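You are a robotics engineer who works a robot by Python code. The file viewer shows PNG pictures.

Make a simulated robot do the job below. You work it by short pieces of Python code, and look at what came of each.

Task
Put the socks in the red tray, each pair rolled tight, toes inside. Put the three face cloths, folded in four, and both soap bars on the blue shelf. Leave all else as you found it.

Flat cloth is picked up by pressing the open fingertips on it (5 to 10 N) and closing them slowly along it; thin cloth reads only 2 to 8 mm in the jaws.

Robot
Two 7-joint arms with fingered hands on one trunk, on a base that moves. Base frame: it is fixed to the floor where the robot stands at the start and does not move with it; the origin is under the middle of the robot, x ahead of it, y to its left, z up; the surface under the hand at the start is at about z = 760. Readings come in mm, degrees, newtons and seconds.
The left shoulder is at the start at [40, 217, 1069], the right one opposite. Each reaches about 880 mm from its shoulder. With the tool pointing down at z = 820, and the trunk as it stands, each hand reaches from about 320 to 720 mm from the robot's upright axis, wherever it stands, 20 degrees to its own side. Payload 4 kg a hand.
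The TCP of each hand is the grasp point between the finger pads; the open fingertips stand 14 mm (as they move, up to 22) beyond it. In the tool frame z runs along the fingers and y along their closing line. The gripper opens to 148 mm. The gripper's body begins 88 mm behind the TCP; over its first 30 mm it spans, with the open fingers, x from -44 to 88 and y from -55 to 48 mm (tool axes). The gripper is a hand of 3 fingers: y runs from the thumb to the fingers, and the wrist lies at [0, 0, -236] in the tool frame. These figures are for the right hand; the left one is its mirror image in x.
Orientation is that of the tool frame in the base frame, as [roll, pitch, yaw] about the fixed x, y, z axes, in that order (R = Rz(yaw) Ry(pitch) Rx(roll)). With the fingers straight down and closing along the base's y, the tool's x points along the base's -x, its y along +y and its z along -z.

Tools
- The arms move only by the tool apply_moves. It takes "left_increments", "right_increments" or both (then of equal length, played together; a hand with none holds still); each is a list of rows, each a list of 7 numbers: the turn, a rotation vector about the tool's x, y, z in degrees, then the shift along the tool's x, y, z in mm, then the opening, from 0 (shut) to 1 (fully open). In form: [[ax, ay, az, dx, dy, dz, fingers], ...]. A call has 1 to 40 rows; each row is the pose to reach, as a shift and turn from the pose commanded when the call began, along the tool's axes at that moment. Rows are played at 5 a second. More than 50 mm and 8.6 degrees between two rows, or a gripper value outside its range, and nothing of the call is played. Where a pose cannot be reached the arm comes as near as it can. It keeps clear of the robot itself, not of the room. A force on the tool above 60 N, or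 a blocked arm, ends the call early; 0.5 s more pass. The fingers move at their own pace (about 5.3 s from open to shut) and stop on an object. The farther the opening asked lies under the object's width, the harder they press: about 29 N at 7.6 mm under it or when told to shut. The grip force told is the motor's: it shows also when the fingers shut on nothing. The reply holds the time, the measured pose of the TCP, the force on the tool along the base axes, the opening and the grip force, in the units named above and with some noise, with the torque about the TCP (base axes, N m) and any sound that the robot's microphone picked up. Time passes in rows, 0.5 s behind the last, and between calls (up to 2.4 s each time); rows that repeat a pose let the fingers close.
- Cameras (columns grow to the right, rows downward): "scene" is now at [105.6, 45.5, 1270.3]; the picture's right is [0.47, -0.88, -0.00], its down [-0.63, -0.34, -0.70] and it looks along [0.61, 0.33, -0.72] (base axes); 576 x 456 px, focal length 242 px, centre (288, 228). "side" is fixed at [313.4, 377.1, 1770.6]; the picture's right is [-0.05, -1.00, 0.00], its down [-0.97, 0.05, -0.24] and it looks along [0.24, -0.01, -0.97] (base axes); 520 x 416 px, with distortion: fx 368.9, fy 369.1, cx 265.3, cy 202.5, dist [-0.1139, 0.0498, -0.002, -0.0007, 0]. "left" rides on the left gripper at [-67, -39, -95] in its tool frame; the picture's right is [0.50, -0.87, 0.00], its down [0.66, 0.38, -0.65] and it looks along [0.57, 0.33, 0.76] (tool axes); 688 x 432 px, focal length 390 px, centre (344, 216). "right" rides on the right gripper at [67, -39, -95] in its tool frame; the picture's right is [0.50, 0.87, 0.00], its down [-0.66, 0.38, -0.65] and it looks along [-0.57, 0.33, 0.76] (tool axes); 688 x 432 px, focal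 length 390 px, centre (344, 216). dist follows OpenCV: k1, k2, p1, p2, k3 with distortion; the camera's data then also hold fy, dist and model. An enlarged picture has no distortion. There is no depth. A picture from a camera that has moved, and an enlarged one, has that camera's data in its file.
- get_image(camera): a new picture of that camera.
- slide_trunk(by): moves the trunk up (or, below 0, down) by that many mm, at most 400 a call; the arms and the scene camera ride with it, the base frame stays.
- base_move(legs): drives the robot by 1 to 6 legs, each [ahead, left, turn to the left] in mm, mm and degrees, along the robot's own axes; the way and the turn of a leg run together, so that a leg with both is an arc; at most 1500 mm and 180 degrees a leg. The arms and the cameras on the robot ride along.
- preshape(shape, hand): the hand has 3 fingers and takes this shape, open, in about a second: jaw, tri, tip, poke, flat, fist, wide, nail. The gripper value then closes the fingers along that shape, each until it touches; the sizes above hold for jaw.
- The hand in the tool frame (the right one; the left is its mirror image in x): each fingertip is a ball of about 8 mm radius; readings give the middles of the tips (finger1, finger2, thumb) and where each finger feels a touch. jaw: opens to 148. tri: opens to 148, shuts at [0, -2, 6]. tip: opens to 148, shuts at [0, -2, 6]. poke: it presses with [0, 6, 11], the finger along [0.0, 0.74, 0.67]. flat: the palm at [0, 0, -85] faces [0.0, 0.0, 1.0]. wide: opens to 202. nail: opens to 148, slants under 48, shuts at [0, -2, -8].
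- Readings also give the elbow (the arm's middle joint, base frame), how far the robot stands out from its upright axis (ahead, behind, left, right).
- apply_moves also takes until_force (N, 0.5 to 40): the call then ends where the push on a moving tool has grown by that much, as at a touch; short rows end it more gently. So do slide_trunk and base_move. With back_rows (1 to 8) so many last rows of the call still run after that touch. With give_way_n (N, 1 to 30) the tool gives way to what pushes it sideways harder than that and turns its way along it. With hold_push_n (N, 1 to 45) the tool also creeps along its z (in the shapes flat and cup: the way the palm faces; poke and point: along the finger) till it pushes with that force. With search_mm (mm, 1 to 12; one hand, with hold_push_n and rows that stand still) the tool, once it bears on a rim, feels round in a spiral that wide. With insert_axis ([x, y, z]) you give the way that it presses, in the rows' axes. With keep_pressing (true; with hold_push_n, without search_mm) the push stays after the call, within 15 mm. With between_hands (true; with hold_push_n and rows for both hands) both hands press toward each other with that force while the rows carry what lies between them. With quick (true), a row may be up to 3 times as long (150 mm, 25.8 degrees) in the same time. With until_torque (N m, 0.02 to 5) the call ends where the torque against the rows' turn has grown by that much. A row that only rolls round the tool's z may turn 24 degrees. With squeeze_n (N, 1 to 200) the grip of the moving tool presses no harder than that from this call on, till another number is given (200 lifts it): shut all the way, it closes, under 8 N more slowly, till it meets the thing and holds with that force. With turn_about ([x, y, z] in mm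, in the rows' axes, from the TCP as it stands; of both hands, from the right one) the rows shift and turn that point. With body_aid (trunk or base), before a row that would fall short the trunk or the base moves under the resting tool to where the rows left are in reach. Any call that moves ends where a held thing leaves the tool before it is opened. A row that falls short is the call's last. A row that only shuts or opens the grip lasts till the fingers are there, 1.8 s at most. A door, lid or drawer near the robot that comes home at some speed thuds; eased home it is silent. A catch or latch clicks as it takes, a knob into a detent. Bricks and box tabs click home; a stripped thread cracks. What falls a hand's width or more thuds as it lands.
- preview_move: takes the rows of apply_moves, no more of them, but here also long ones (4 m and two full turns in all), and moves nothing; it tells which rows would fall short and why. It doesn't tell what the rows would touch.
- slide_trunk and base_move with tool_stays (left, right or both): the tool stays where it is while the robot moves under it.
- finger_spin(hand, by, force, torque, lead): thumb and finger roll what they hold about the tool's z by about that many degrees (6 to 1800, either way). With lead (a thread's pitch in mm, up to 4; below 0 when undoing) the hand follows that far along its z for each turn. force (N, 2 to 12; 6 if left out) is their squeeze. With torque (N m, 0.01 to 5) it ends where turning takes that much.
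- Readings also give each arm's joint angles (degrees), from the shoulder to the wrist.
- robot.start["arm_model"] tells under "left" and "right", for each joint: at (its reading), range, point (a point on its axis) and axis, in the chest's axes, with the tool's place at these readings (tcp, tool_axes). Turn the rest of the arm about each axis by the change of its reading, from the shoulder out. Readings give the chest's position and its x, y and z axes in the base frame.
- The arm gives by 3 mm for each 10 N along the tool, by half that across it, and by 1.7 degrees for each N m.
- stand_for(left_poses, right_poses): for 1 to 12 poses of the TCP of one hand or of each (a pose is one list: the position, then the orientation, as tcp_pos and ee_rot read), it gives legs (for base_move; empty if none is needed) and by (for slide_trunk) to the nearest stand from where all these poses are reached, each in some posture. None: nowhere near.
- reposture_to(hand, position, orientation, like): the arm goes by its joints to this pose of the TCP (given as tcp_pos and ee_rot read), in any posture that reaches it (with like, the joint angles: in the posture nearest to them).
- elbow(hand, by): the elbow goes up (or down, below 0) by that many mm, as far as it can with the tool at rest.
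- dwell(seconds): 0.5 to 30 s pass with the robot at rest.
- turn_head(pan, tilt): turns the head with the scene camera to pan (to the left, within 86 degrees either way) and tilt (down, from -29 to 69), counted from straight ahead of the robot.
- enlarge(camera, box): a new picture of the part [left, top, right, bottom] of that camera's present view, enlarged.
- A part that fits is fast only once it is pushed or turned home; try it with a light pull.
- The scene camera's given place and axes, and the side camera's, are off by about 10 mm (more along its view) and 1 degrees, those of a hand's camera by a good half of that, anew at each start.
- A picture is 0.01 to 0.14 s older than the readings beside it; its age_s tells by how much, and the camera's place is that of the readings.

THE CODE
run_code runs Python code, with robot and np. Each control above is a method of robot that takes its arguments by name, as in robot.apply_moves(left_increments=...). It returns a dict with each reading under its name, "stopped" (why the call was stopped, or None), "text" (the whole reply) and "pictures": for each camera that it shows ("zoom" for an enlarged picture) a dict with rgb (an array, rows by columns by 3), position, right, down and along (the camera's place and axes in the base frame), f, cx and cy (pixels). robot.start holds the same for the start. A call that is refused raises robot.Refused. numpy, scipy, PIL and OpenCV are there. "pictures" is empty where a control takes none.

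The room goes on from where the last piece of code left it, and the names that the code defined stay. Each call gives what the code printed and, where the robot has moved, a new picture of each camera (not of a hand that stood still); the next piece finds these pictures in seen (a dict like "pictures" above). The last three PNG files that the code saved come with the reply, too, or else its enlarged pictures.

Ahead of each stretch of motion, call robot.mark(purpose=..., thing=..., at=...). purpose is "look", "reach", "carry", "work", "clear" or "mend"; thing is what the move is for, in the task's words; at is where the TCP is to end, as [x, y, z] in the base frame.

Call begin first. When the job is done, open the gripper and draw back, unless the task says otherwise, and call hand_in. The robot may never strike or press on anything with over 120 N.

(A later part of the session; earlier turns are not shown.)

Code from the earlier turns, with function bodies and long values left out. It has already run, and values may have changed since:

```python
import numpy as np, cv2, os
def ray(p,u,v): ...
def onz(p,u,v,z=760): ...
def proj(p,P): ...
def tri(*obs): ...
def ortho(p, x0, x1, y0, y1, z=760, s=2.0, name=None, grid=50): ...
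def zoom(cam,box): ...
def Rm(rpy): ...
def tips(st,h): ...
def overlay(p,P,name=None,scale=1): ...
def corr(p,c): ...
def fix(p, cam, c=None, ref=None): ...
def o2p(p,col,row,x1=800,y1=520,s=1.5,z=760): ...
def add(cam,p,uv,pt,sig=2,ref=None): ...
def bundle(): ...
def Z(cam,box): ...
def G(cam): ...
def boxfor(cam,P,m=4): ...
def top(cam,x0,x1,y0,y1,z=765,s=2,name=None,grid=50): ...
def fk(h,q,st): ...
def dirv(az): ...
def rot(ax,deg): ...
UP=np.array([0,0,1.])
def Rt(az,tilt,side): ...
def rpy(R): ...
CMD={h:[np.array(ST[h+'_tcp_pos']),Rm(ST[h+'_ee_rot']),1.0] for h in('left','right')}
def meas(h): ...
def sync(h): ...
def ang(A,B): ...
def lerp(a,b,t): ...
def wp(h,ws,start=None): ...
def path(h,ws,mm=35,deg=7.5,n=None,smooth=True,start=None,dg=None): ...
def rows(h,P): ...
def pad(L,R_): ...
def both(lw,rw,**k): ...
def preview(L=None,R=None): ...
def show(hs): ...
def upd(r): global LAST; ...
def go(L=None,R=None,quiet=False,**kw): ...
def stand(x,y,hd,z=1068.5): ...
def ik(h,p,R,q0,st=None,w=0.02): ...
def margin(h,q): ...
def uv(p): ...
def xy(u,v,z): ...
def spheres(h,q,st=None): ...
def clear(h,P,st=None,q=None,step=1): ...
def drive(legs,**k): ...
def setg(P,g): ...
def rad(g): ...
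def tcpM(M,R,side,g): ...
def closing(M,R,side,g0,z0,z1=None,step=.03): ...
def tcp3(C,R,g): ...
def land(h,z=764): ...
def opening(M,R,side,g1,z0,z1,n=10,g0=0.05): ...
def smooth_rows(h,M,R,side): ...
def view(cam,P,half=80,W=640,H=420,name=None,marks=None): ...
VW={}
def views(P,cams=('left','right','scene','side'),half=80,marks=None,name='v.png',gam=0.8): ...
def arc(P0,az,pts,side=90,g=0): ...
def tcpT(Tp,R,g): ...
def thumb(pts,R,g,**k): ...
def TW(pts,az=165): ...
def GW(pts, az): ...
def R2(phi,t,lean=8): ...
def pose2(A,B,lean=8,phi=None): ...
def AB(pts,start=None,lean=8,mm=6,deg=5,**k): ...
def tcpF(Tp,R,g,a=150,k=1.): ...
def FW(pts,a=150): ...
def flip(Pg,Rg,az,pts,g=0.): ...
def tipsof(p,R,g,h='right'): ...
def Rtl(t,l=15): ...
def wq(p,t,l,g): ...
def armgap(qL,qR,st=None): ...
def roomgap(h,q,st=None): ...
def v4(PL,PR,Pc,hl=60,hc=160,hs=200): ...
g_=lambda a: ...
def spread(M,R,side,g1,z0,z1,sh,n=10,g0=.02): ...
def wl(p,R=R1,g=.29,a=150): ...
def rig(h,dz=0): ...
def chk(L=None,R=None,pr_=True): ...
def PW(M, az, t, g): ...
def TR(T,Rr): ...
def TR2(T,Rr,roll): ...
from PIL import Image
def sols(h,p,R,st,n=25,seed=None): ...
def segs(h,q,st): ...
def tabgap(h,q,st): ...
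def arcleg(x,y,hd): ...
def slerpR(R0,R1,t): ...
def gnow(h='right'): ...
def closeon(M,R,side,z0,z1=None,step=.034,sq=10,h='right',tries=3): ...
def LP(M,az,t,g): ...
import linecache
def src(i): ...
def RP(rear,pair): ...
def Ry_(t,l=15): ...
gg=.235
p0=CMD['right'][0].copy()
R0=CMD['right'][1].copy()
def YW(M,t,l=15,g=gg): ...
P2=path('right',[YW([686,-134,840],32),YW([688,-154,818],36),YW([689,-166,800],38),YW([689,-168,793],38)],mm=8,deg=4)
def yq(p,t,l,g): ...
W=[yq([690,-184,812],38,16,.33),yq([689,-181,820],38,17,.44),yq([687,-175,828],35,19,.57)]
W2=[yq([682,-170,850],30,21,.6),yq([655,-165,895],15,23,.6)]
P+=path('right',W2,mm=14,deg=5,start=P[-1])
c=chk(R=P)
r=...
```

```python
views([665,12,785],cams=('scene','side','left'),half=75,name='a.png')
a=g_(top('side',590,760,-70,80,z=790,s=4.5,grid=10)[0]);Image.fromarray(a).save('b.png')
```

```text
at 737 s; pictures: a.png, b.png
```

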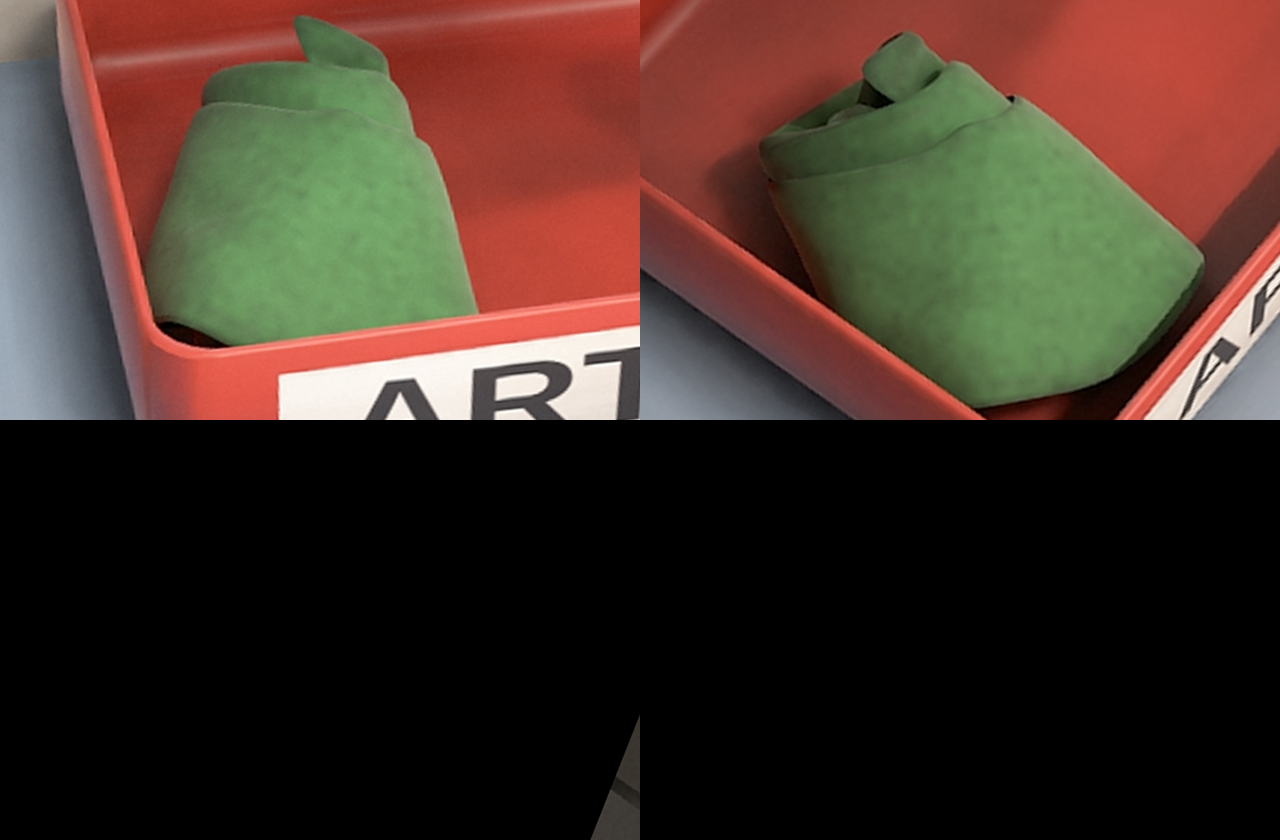

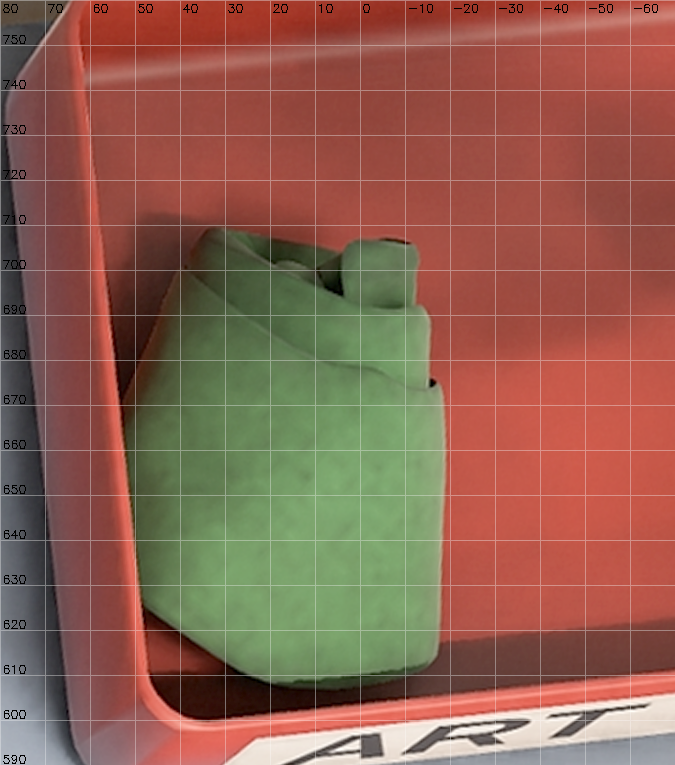

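```python
ps=VW['scene'];pd=VW['side']
print(tri((ps,297,17),(pd,865-640,60)),tri((ps,385,52),(pd,910-640,33)))
RT_=rot(np.cross(UP,dirv(186)),4)@Rt(276,24,90)
def tw(p,g,R=None): R=RT_ if R is None else R;return (tcpF(p,R,g,30),R,g)
W=[tw([716,-30,872],.86),tw([722,-2,830],.9),tw([722,0,790],.9)]
P=path('right',W,mm=14,deg=5,dg=.036)
for w in P[::3]+P[-1:]: print(round(w[2],2),tipsof(*w).round().tolist())
r=preview(R=P);c=chk(R=P)
```

```text
(array([694.4,  13.6, 820.4]), [1.2, 1.2]) (array([699. ,  -6.6, 804.2]), [0.2, 0.2])
0.62 [[722.0, -99.0, 911.0], [650.0, -156.0, 892.0], [643.0, -64.0, 873.0]]
0.69 [[723.0, -79.0, 904.0], [635.0, -127.0, 882.0], [639.0, -25.0, 882.0]]
0.76 [[722.0, -60.0, 893.0], [618.0, -95.0, 872.0], [637.0, 12.0, 892.0]]
0.83 [[719.0, -37.0, 875.0], [601.0, -58.0, 861.0], [639.0, 49.0, 900.0]]
0.89 [[720.0, -11.0, 843.0], [594.0, -24.0, 834.0], [643.0, 82.0, 884.0]]
0.9 [[722.0, -1.0, 804.0], [594.0, -14.0, 795.0], [644.0, 94.0, 845.0]]
0.9 [[722.0, 0.0, 790.0], [594.0, -13.0, 781.0], [644.0, 95.0, 831.0]]
every row is in reach
right fingertips at the last pose, as now bent (base frame): [[701.0, 8.0, 794.0], [611.0, -1.0, 788.0], [646.0, 74.0, 823.0]]
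arms (327, 'palm', 'palm', 14) room (-13, 'cam', 'sill', 'right', 15) qL [  84.   45.  -80.  102. -106.  104.   22.] qR [ 87.  23. -95.  50. -92.  82. -89.]
at 737 s; pictures: scene, side
```

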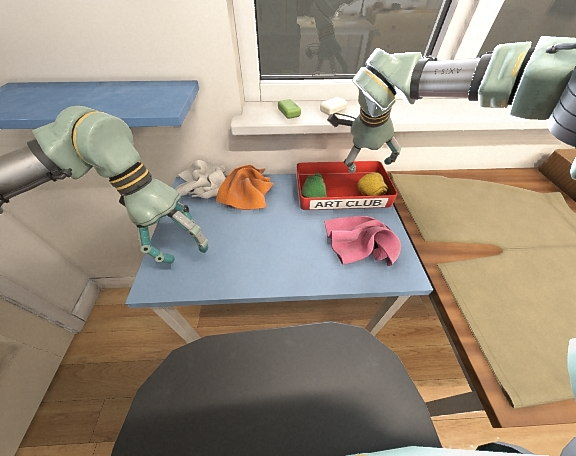

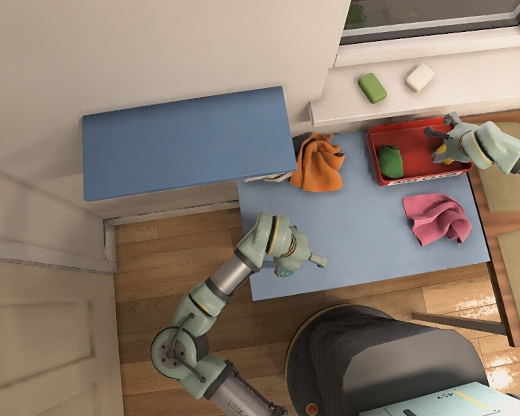

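```python
RT_=rot(np.cross(UP,dirv(186)),5)@Rt(96,15,-30)
W=[tw([716,-40,880],.86),tw([724,4,835],.92),tw([724,8,792],.93)]
P=path('right',W,mm=14,deg=5,dg=.036)
for w in P[::3]+P[-1:]: print(round(w[2],2),tipsof(*w).round().tolist())
r=preview(R=P);c=chk(R=P)
p_,R_,g_0=P[-1];print('cam',p_+R_@np.array([76,-44,-106]))
```

```text
0.64 [[722.0, -97.0, 910.0], [655.0, -164.0, 896.0], [639.0, -73.0, 870.0]]
0.74 [[721.0, -71.0, 897.0], [656.0, -158.0, 899.0], [617.0, -62.0, 868.0]]
0.85 [[719.0, -39.0, 876.0], [662.0, -146.0, 895.0], [598.0, -47.0, 861.0]]
0.91 [[722.0, -7.0, 844.0], [666.0, -122.0, 868.0], [593.0, -20.0, 833.0]]
0.93 [[724.0, 7.0, 806.0], [667.0, -111.0, 830.0], [593.0, -7.0, 794.0]]
0.93 [[724.0, 8.0, 792.0], [667.0, -110.0, 816.0], [592.0, -6.0, 780.0]]
every row is in reach
right fingertips at the last pose, as now bent (base frame): [[703.0, -6.0, 794.0], [665.0, -86.0, 811.0], [614.0, -16.0, 787.0]]
arms (270, 'palm', 'wrist', 13) room (39, 'palm', 'sill', 'right', 11) qL [  84.   45.  -80.  102. -106.  104.   22.] qR [  96.   10. -121.   46. -108.   94. -139.]
cam [641.69664291  76.48424977 881.2255035 ]
at 737 s; pictures: scene, side
```

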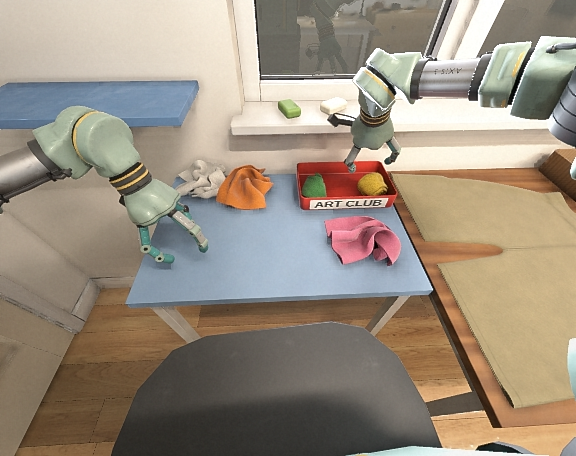

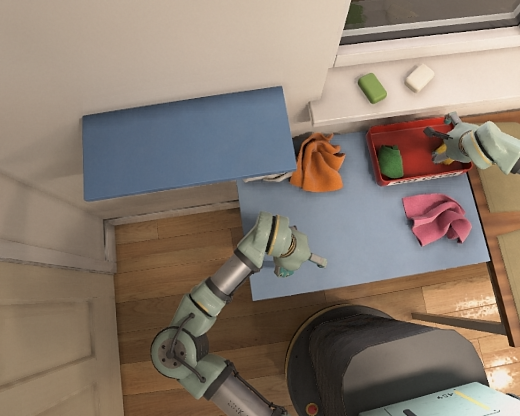

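```python
W=[tw([716,-40,880],.88),tw([723,4,840],.96),tw([723,8,796],.96)]
P=path('right',W,mm=14,deg=5,dg=.036)
robot.mark(purpose='work',thing='green sock roll, toe tucked in',at=P[-1][0].round().tolist())
go(R=P,until_force=5)
views([680,10,790],cams=('right','scene','side'),half=75)
```

```text
["right joints allow a turn about the tool's z of: [330.0, -30.0]"]
t 742.8
right pos [657.2, -36.0, 807.1] rot [167.9, 10.3, 64.2] F [0.4, 0.2, 0.0] w 140.4 gF 0.0 q [98.6, 12.0, -121.8, 51.5, -107.1, 93.3, -136.4] err [-0.4 -0.3  1.1] 0.1
   tips [[722.2, 8.2, 796.5], [663.5, -114.3, 821.9], [586.8, -6.9, 785.1]] {}
at 743 s; pictures: scene, right, side, v.png
```

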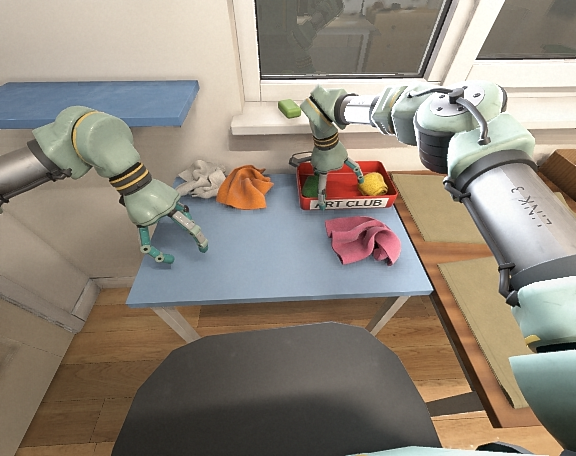

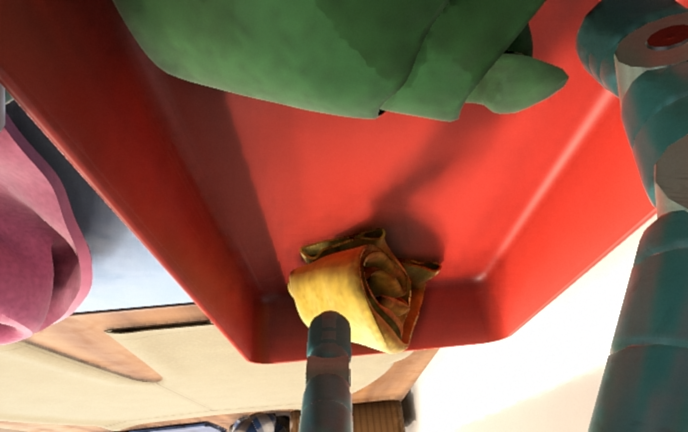

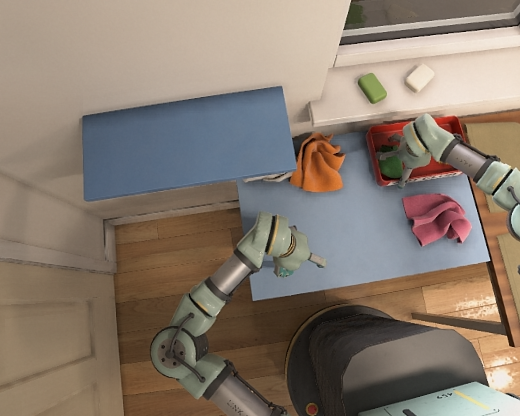

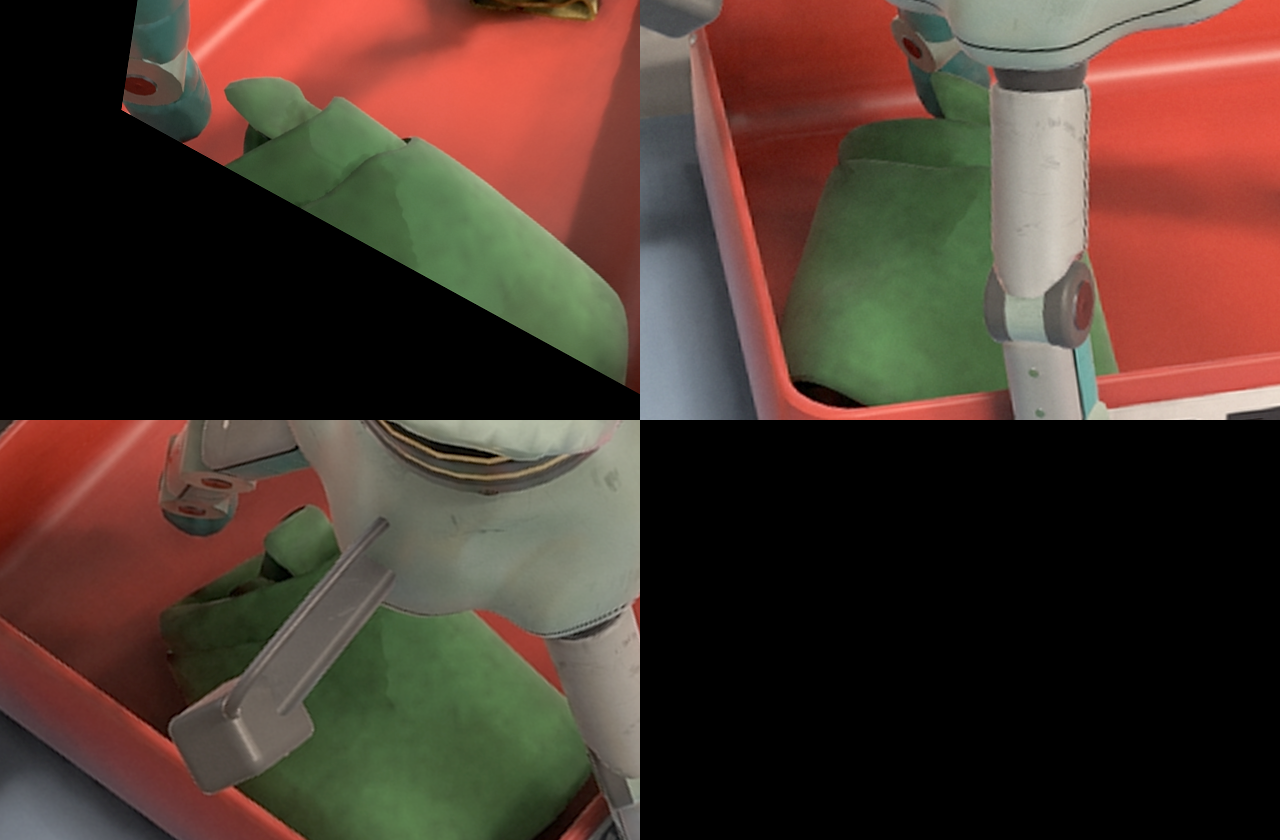

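```python
X=tri((VW['right'],226,90),(ps,297,17));print(X,tri((VW['right'],337,98),(ps,408,105)),tri((VW['right'],412,140),(ps,428,148)))
W=[tw([721,1,794],.95),tw([700,-1,793],.80),tw([682,-1,791],.68)]
P=path('right',W,mm=5,dg=.03,smooth=False)
for w in P[::3]+P[-1:]: print(round(w[2],2),tipsof(*w).round().tolist())
r=preview(R=P)
```

```text
(array([699. ,  13.8, 817.7]), [1.3, 1.3]) (array([690.9, -12.8, 797.5]), [2.9, 2.9]) (array([670.7, -14.2, 797.7]), [0.5, 0.5])
0.95 [[722.0, 3.0, 795.0], [664.0, -117.0, 819.0], [587.0, -11.0, 783.0]]
0.88 [[711.0, 0.0, 794.0], [657.0, -112.0, 816.0], [586.0, -13.0, 783.0]]
0.79 [[699.0, -1.0, 793.0], [650.0, -103.0, 814.0], [585.0, -13.0, 783.0]]
0.71 [[686.0, -1.0, 791.0], [642.0, -94.0, 810.0], [583.0, -12.0, 782.0]]
0.68 [[682.0, -1.0, 791.0], [639.0, -91.0, 809.0], [582.0, -12.0, 782.0]]
every row is in reach
right fingertips at the last pose, as now bent (base frame): [[698.0, 11.0, 791.0], [639.0, -111.0, 815.0], [563.0, -3.0, 779.0]]
at 743 s; pictures: scene, side
```

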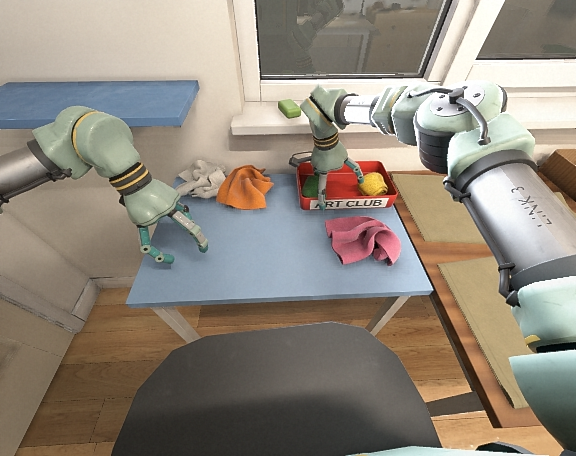

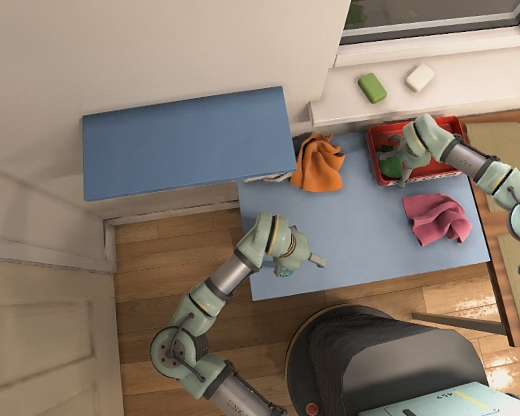

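```python
W=[tw([718,7,826],.93),tw([703,7,828],.84),tw([704,5,800],.84),tw([695,4,793],.77),tw([680,4,790],.67)]
P=path('right',W,mm=7,dg=.03,smooth=False)
r=go(R=P,until_force=5)
views([680,10,790],cams=('right','scene','side'),half=75)
```

```text
["right joints allow a turn about the tool's z of: [320.0, -40.0]"]
t 747.4
right pos [632.0, -27.1, 799.9] rot [167.9, 10.2, 64.2] F [1.2, 0.3, -0.1] w 99.2 gF 0.0 q [99.8, 14.1, -121.6, 61.3, -108.5, 92.0, -128.3] err [-0.2  0.3  1. ] 0.2
   tips [[678.2, 3.5, 791.1], [636.9, -82.7, 808.9], [580.6, -6.1, 782.2]] {}
at 748 s; pictures: scene, right, side, v.png
```

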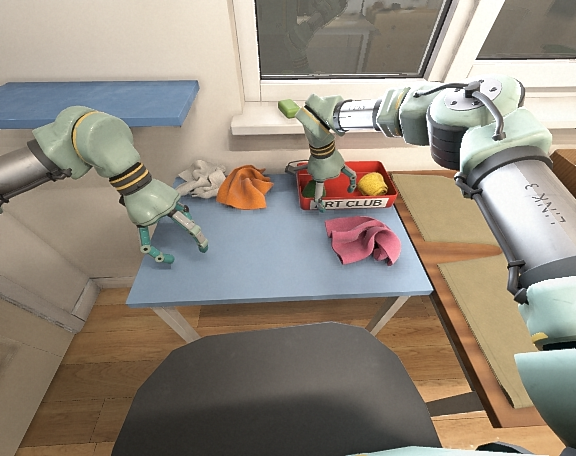

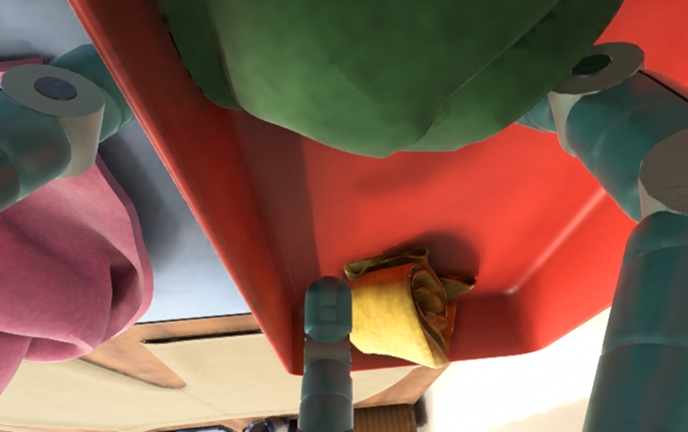

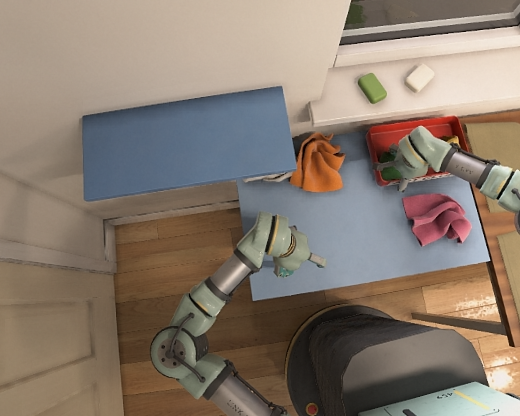

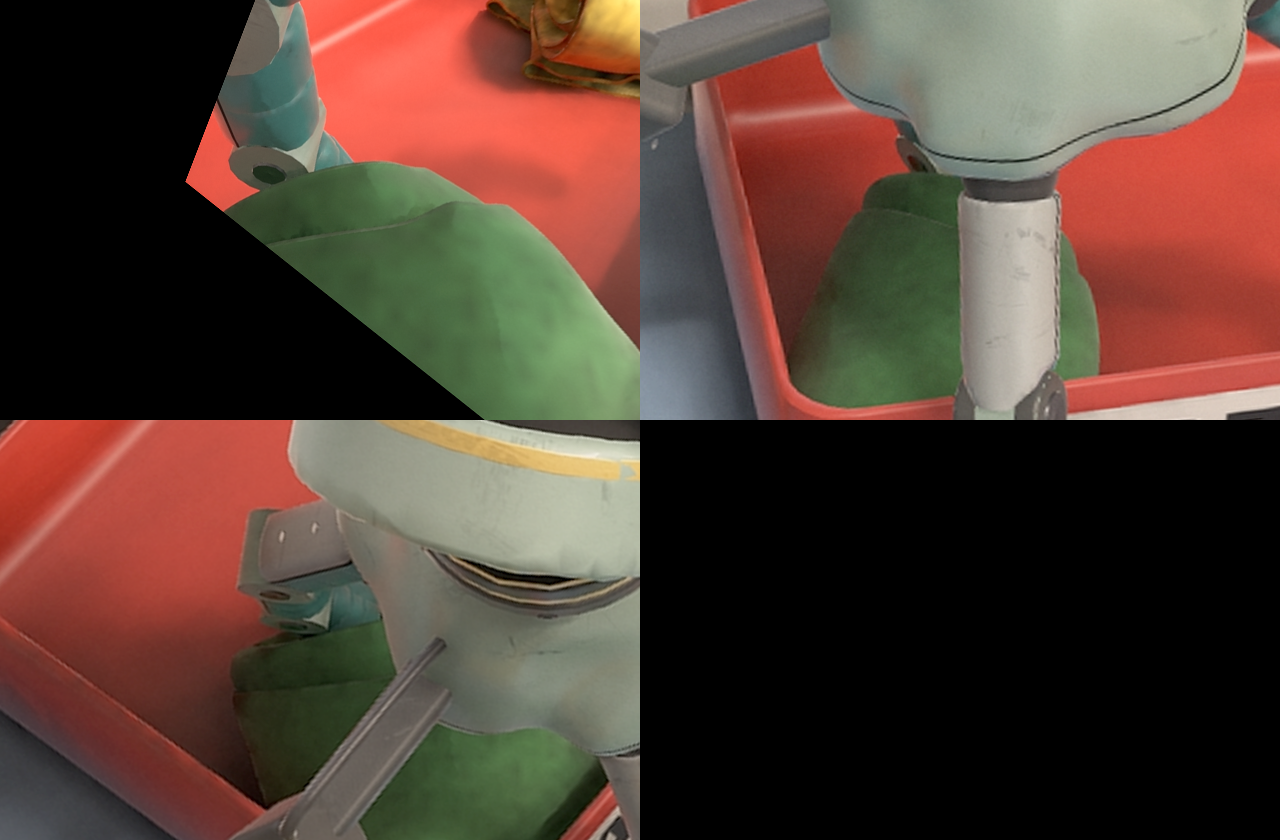

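```python
ws=[tw([700,4.5,793],.82),tw([720,5,797],.96),tw([722,5,835],.96),tw([715,0,890],.9)]
for w in ws: print(tipsof(*w).round())
P=path('right',ws,mm=18,dg=.036)
r=preview(R=P);print(chk(R=P))
views([670,10,790],half=90)
```

```text
[[ 700.    4.  793.]
 [ 649. -101.  814.]
 [ 582.   -8.  783.]]
[[ 720.    5.  797.]
 [ 661. -116.  822.]
 [ 584.   -9.  785.]]
[[ 722.    5.  835.]
 [ 663. -116.  860.]
 [ 586.   -9.  823.]]
[[ 715.    0.  890.]
 [ 660. -114.  913.]
 [ 587.  -13.  879.]]
every row is in reach
right fingertips at the last pose, as now bent (base frame): [[699.0, -10.0, 892.0], [657.0, -97.0, 910.0], [602.0, -20.0, 883.0]]
arms (250, 'palm', 'wrist', 0) room (44, 'palm', 'sill', 'right', 8) qL [  84.   45.  -80.  102. -106.  104.   22.] qR [ 107.   12. -123.   51. -105.  102. -144.]
(250, 44)
at 748 s; pictures: scene, side, v.png
```

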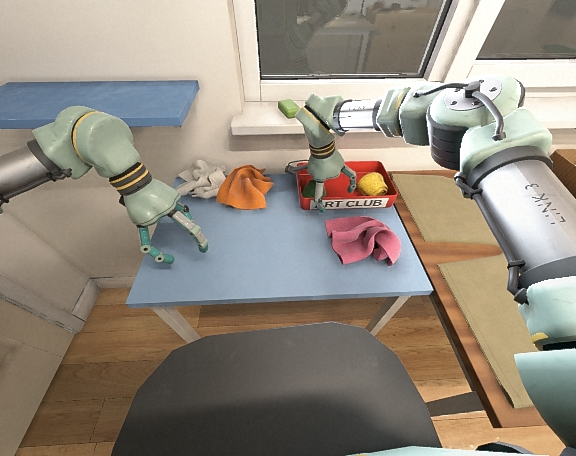

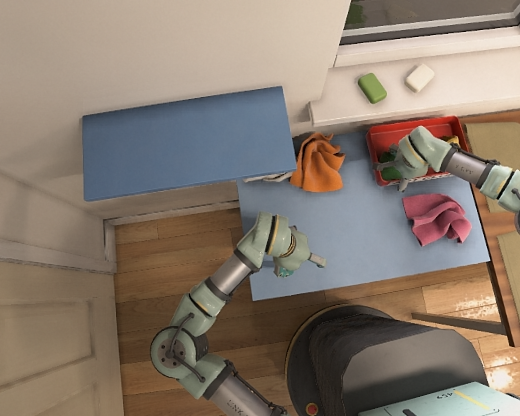

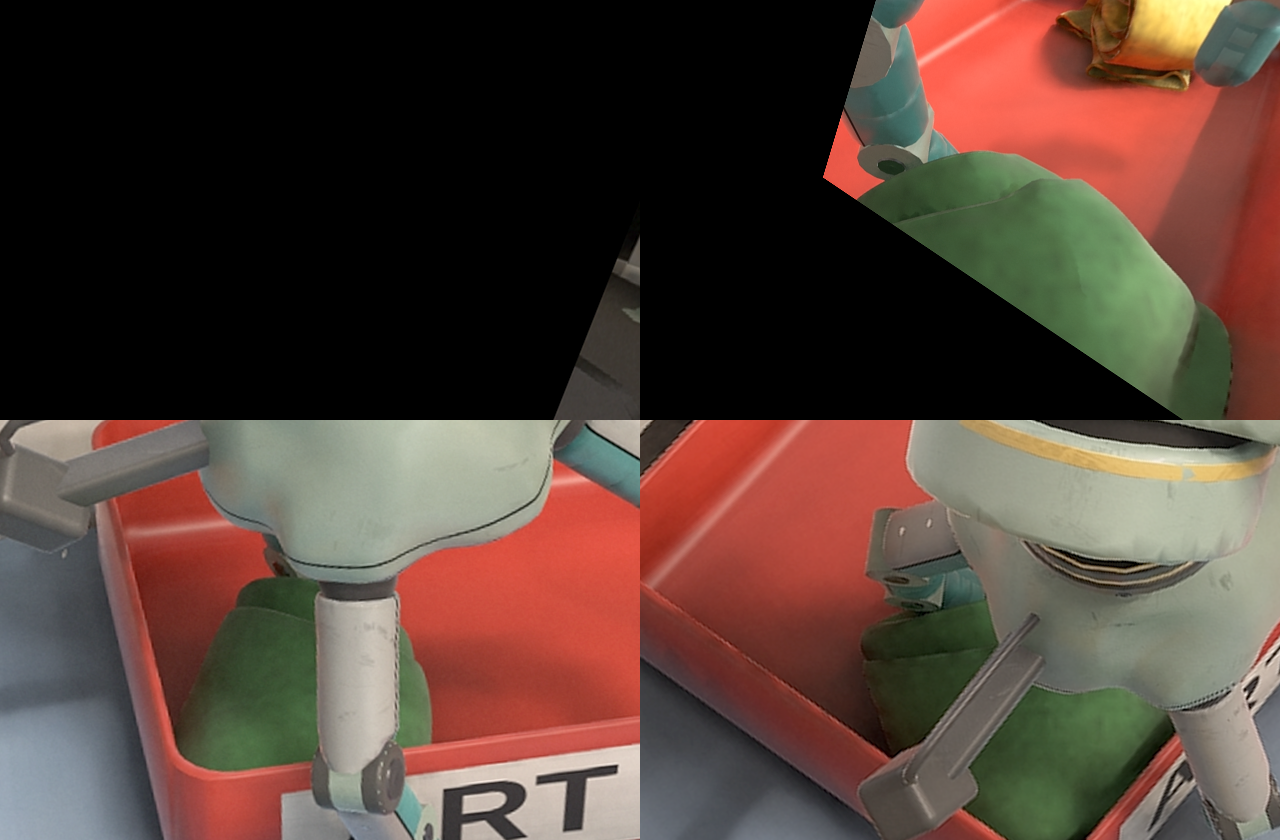

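```python
robot.mark(purpose='clear',thing='green pair of socks',at=[float(v) for v in P[-1][0].round()])
r=go(R=P)
views([670,10,790],cams=('right','scene','side'),half=90)
```

```text
["right joints allow a turn about the tool's z of: [330.0, -30.0]"]
t 750.9
right pos [652.4, -41.3, 901.4] rot [167.9, 10.2, 64.3] F [0.3, -0.1, -0.5] w 135.1 gF 0.1 q [108.5, 12.8, -123.2, 53.5, -104.5, 101.3, -142.5] err [-0.9 -0.1  1.6] 0.2
   tips [[712.4, -1.3, 890.2], [659.2, -114.9, 913.5], [586.8, -14.5, 878.1]] {}
at 751 s; pictures: scene, right, side, v.png
```

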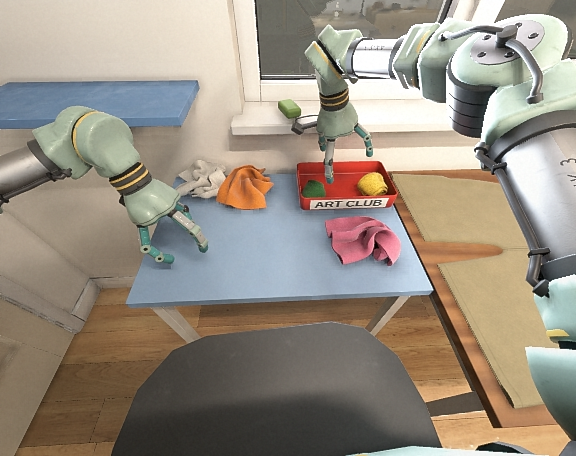

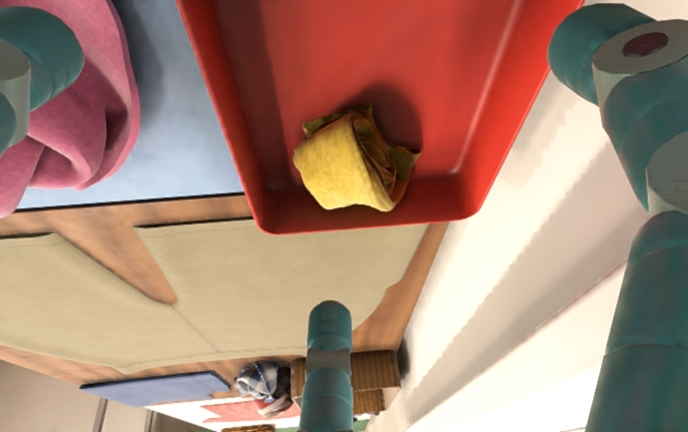

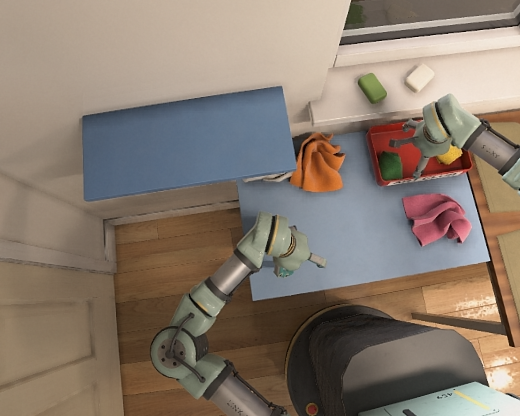

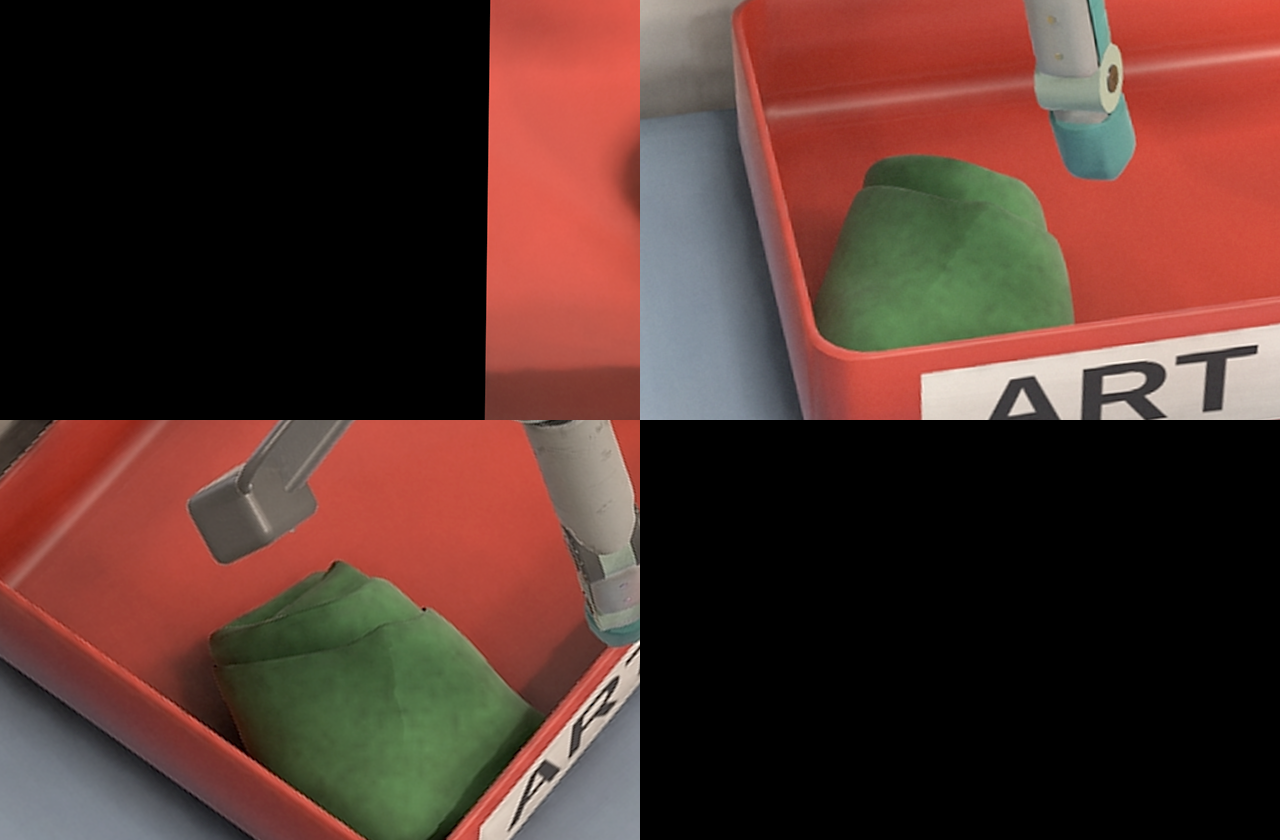

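```python
im,p=top('side',590,750,-60,80,z=795,s=5,grid=20)
im2,p2=top('scene',590,750,-60,80,z=795,s=5,grid=20)
Image.fromarray(np.hstack([g_(im),g_(im2)])).save('a.png')
```

```text
at 751 s; pictures: a.png
```

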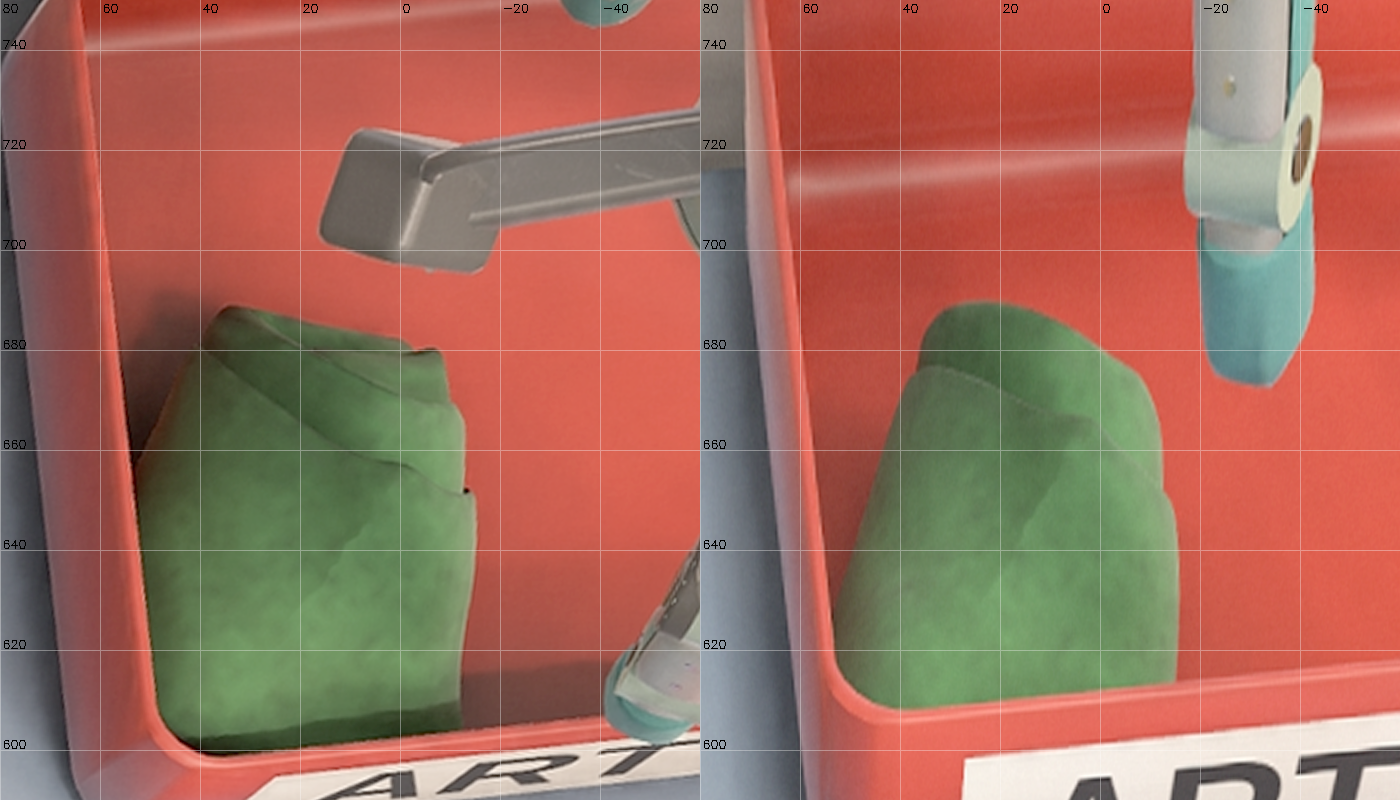

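```python
p0=robot.start['pictures']['side']
ortho(p0,280,800,-260,440,z=765,s=1.6,name='a.png')
im,p=top('side',380,620,-240,20,z=775,s=3,grid=20)
im2,p2=top('scene',380,620,-240,20,z=775,s=3,grid=20)
Image.fromarray(np.hstack([g_(im),g_(im2)])).save('b.png')
import os;print(os.listdir('.'))
```

```text
['now.json', '.link', 't.png', 'o_scene.png', '.new', 'a.png', '.mark', 'c.png', '.shown', 'v.png', 'l.png', 't2.png', 'printed.txt', 'pics', 'o_side.png', 'o_right.png', 'b.png']
at 751 s; pictures: a.png, b.png
```

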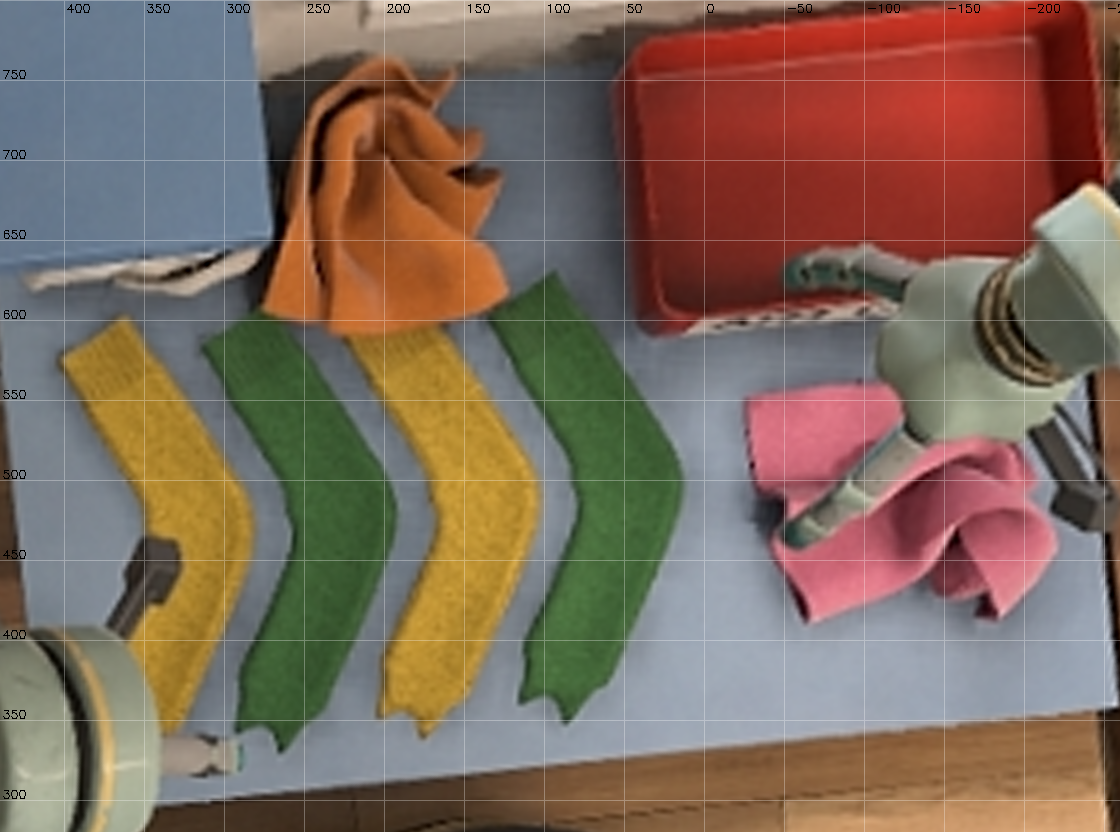

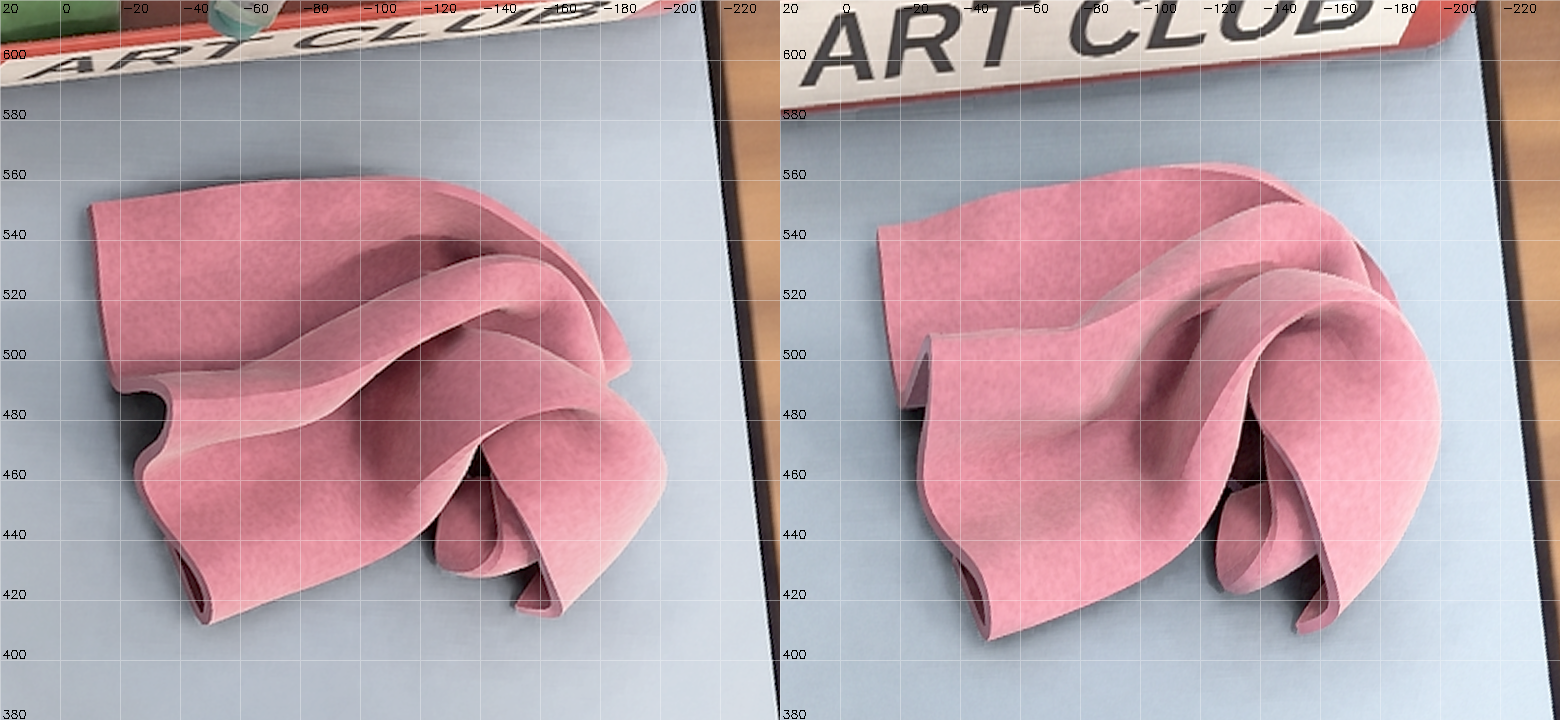

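```python
hits=[]
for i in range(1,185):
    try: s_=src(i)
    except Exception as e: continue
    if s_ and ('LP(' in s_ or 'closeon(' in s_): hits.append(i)
print(hits)
```

```text
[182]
at 751 s; pictures: none, as the robot has not moved
```

```python
ks=[k for k in linecache.cache if str(k).startswith('code')]
print(len(ks),ks[:5],ks[-5:])
import re
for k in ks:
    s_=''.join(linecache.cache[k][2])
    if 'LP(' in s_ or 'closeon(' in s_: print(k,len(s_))
```

```text
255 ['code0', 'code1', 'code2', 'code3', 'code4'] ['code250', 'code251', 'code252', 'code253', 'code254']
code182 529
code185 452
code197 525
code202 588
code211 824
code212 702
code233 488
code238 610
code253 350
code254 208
at 751 s; pictures: none, as the robot has not moved
```

```python
def RJ(th,laz=186,t=0): return rot(np.cross(UP,dirv(laz)),t)@Rt(th-90,0,0)
def edgepose(C,along,th,g,d=20,gap=3):
    # corner C, edge runs from it toward azimuth 'along', thumb inside (azimuth th), pair outside
    c=np.array([C[0],C[1],0.])+d*dirv(along)+(rad(g)/2-8-gap)*dirv(th)
    return c
A_=np.array([553.5,-13.7,765]);gA=.36
cA=edgepose(A_,187.7,277.7,gA);RA=RJ(278)
print(cA,tipsof(cA+UP*775,RA,gA,'left').round(1))
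lw=[(np.array([470,110,860.]),slerpR(CMD['left'][1],RA,.65),.42),(cA+[-5,8,830],RA,gA),(cA+UP*797,RA,gA)]
RW=RJ(6,262,45)
rw=[(np.array([570,-130,930.]),RJ(80,270,20),.65),(np.array([440,-200,930.]),RW,.4)]
B=both(lw,rw,mm=30,deg=7.5,dg=.036)
print(len(B['L']));r=preview(**B);chk(**B)
```

```text
[534.5271287  -22.64273753   0.        ] [[561.8  -1.3 769. ]
 [502.4  -9.7 769. ]
 [539.3 -56.9 769. ]]
22
every row is in reach
left fingertips at the last pose, as now bent (base frame): [[569.0, 6.0, 791.0], [492.0, -6.0, 791.0], [540.0, -67.0, 791.0]]
right fingertips at the last pose, as now bent (base frame): [[414.0, -241.0, 876.0], [394.0, -151.0, 963.0], [513.0, -193.0, 938.0]]
arms (147, 'wrist', 'palm', 19) room (28, 'wrist2', 'shelf', 'left', 5) qL [  86.  -22.  -91.   36. -126.  105.  -67.] qR [ 105.   84. -100.  109.  -73.   75.    0.]
at 751 s; pictures: scene, side
```

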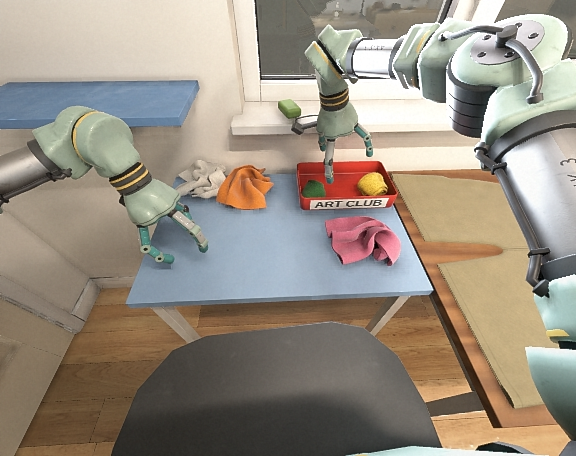

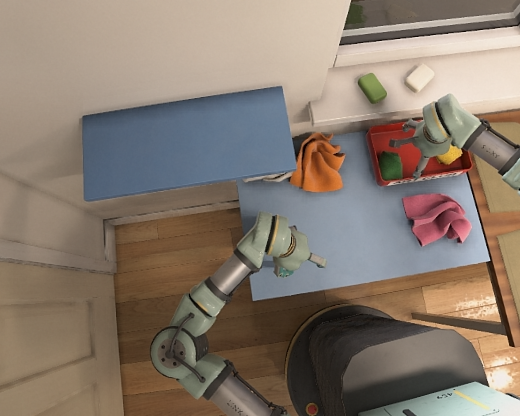

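```python
lw=[(np.array([420,130,860.]),slerpR(CMD['left'][1],RA,.55),.42),(cA+[-8,10,835],RA,gA),(cA+UP*797,RA,gA)]
B=both(lw,rw,mm=30,deg=7.5,dg=.036)
r=preview(**B);c=chk(**B)
if 'every row' in r['text'] and min(c)>25:
    robot.mark(purpose='reach',thing='pink face cloth, first corner',at=[534,-23,775])
    go(**B)
im,p=top('left',480,600,-90,30,z=765,s=5,grid=10)
im=overlay(p,[[0,0,0]]) if 0 else im
Image.fromarray(g_(im)).save('a.png')
views([540,-25,768],cams=('left','right','scene','side'),half=70,marks=tipsof(cA+UP*772,RA,gA,'left'))
```

```text
every row is in reach
left fingertips at the last pose, as now bent (base frame): [[569.0, 6.0, 791.0], [492.0, -6.0, 791.0], [540.0, -67.0, 791.0]]
right fingertips at the last pose, as now bent (base frame): [[414.0, -241.0, 876.0], [394.0, -151.0, 963.0], [513.0, -193.0, 938.0]]
arms (144, 'wrist', 'palm', 19) room (44, 'wrist2', 'shelf', 'left', 4) qL [  86.  -22.  -91.   36. -126.  105.  -67.] qR [ 105.   84. -100.  109.  -73.   75.    0.]
["left joints allow a turn about the tool's z of: [100.0, -240.0]", "right joints allow a turn about the tool's z of: [170.0, -170.0]"]
t 756.9
left pos [534.3, -22.6, 797.0] rot [179.9, 0.2, -172.2] F [0.3, 0.1, -0.2] w 53.1 gF 0.0 q [86.2, -22.0, -89.9, 36.1, -127.3, 106.3, -67.6] err [-0.2  0.   0. ] 0.3
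   tips [[561.8, -2.1, 791.3], [501.8, -10.3, 790.8], [538.7, -56.2, 790.9]] {}
right pos [439.4, -200.2, 930.4] rot [-166.5, 43.2, -78.5] F [0.1, 0.4, 1.5] w 60.0 gF 0.1 q [101.9, 84.6, -96.7, 110.3, -74.2, 76.2, 1.2] err [-0.6 -0.2  0.4] 0.2
   tips [[426.5, -219.8, 900.8], [416.1, -174.0, 945.5], [477.5, -194.7, 931.8]] {}
at 757 s; pictures: scene, right, left, side, a.png, v.png
```

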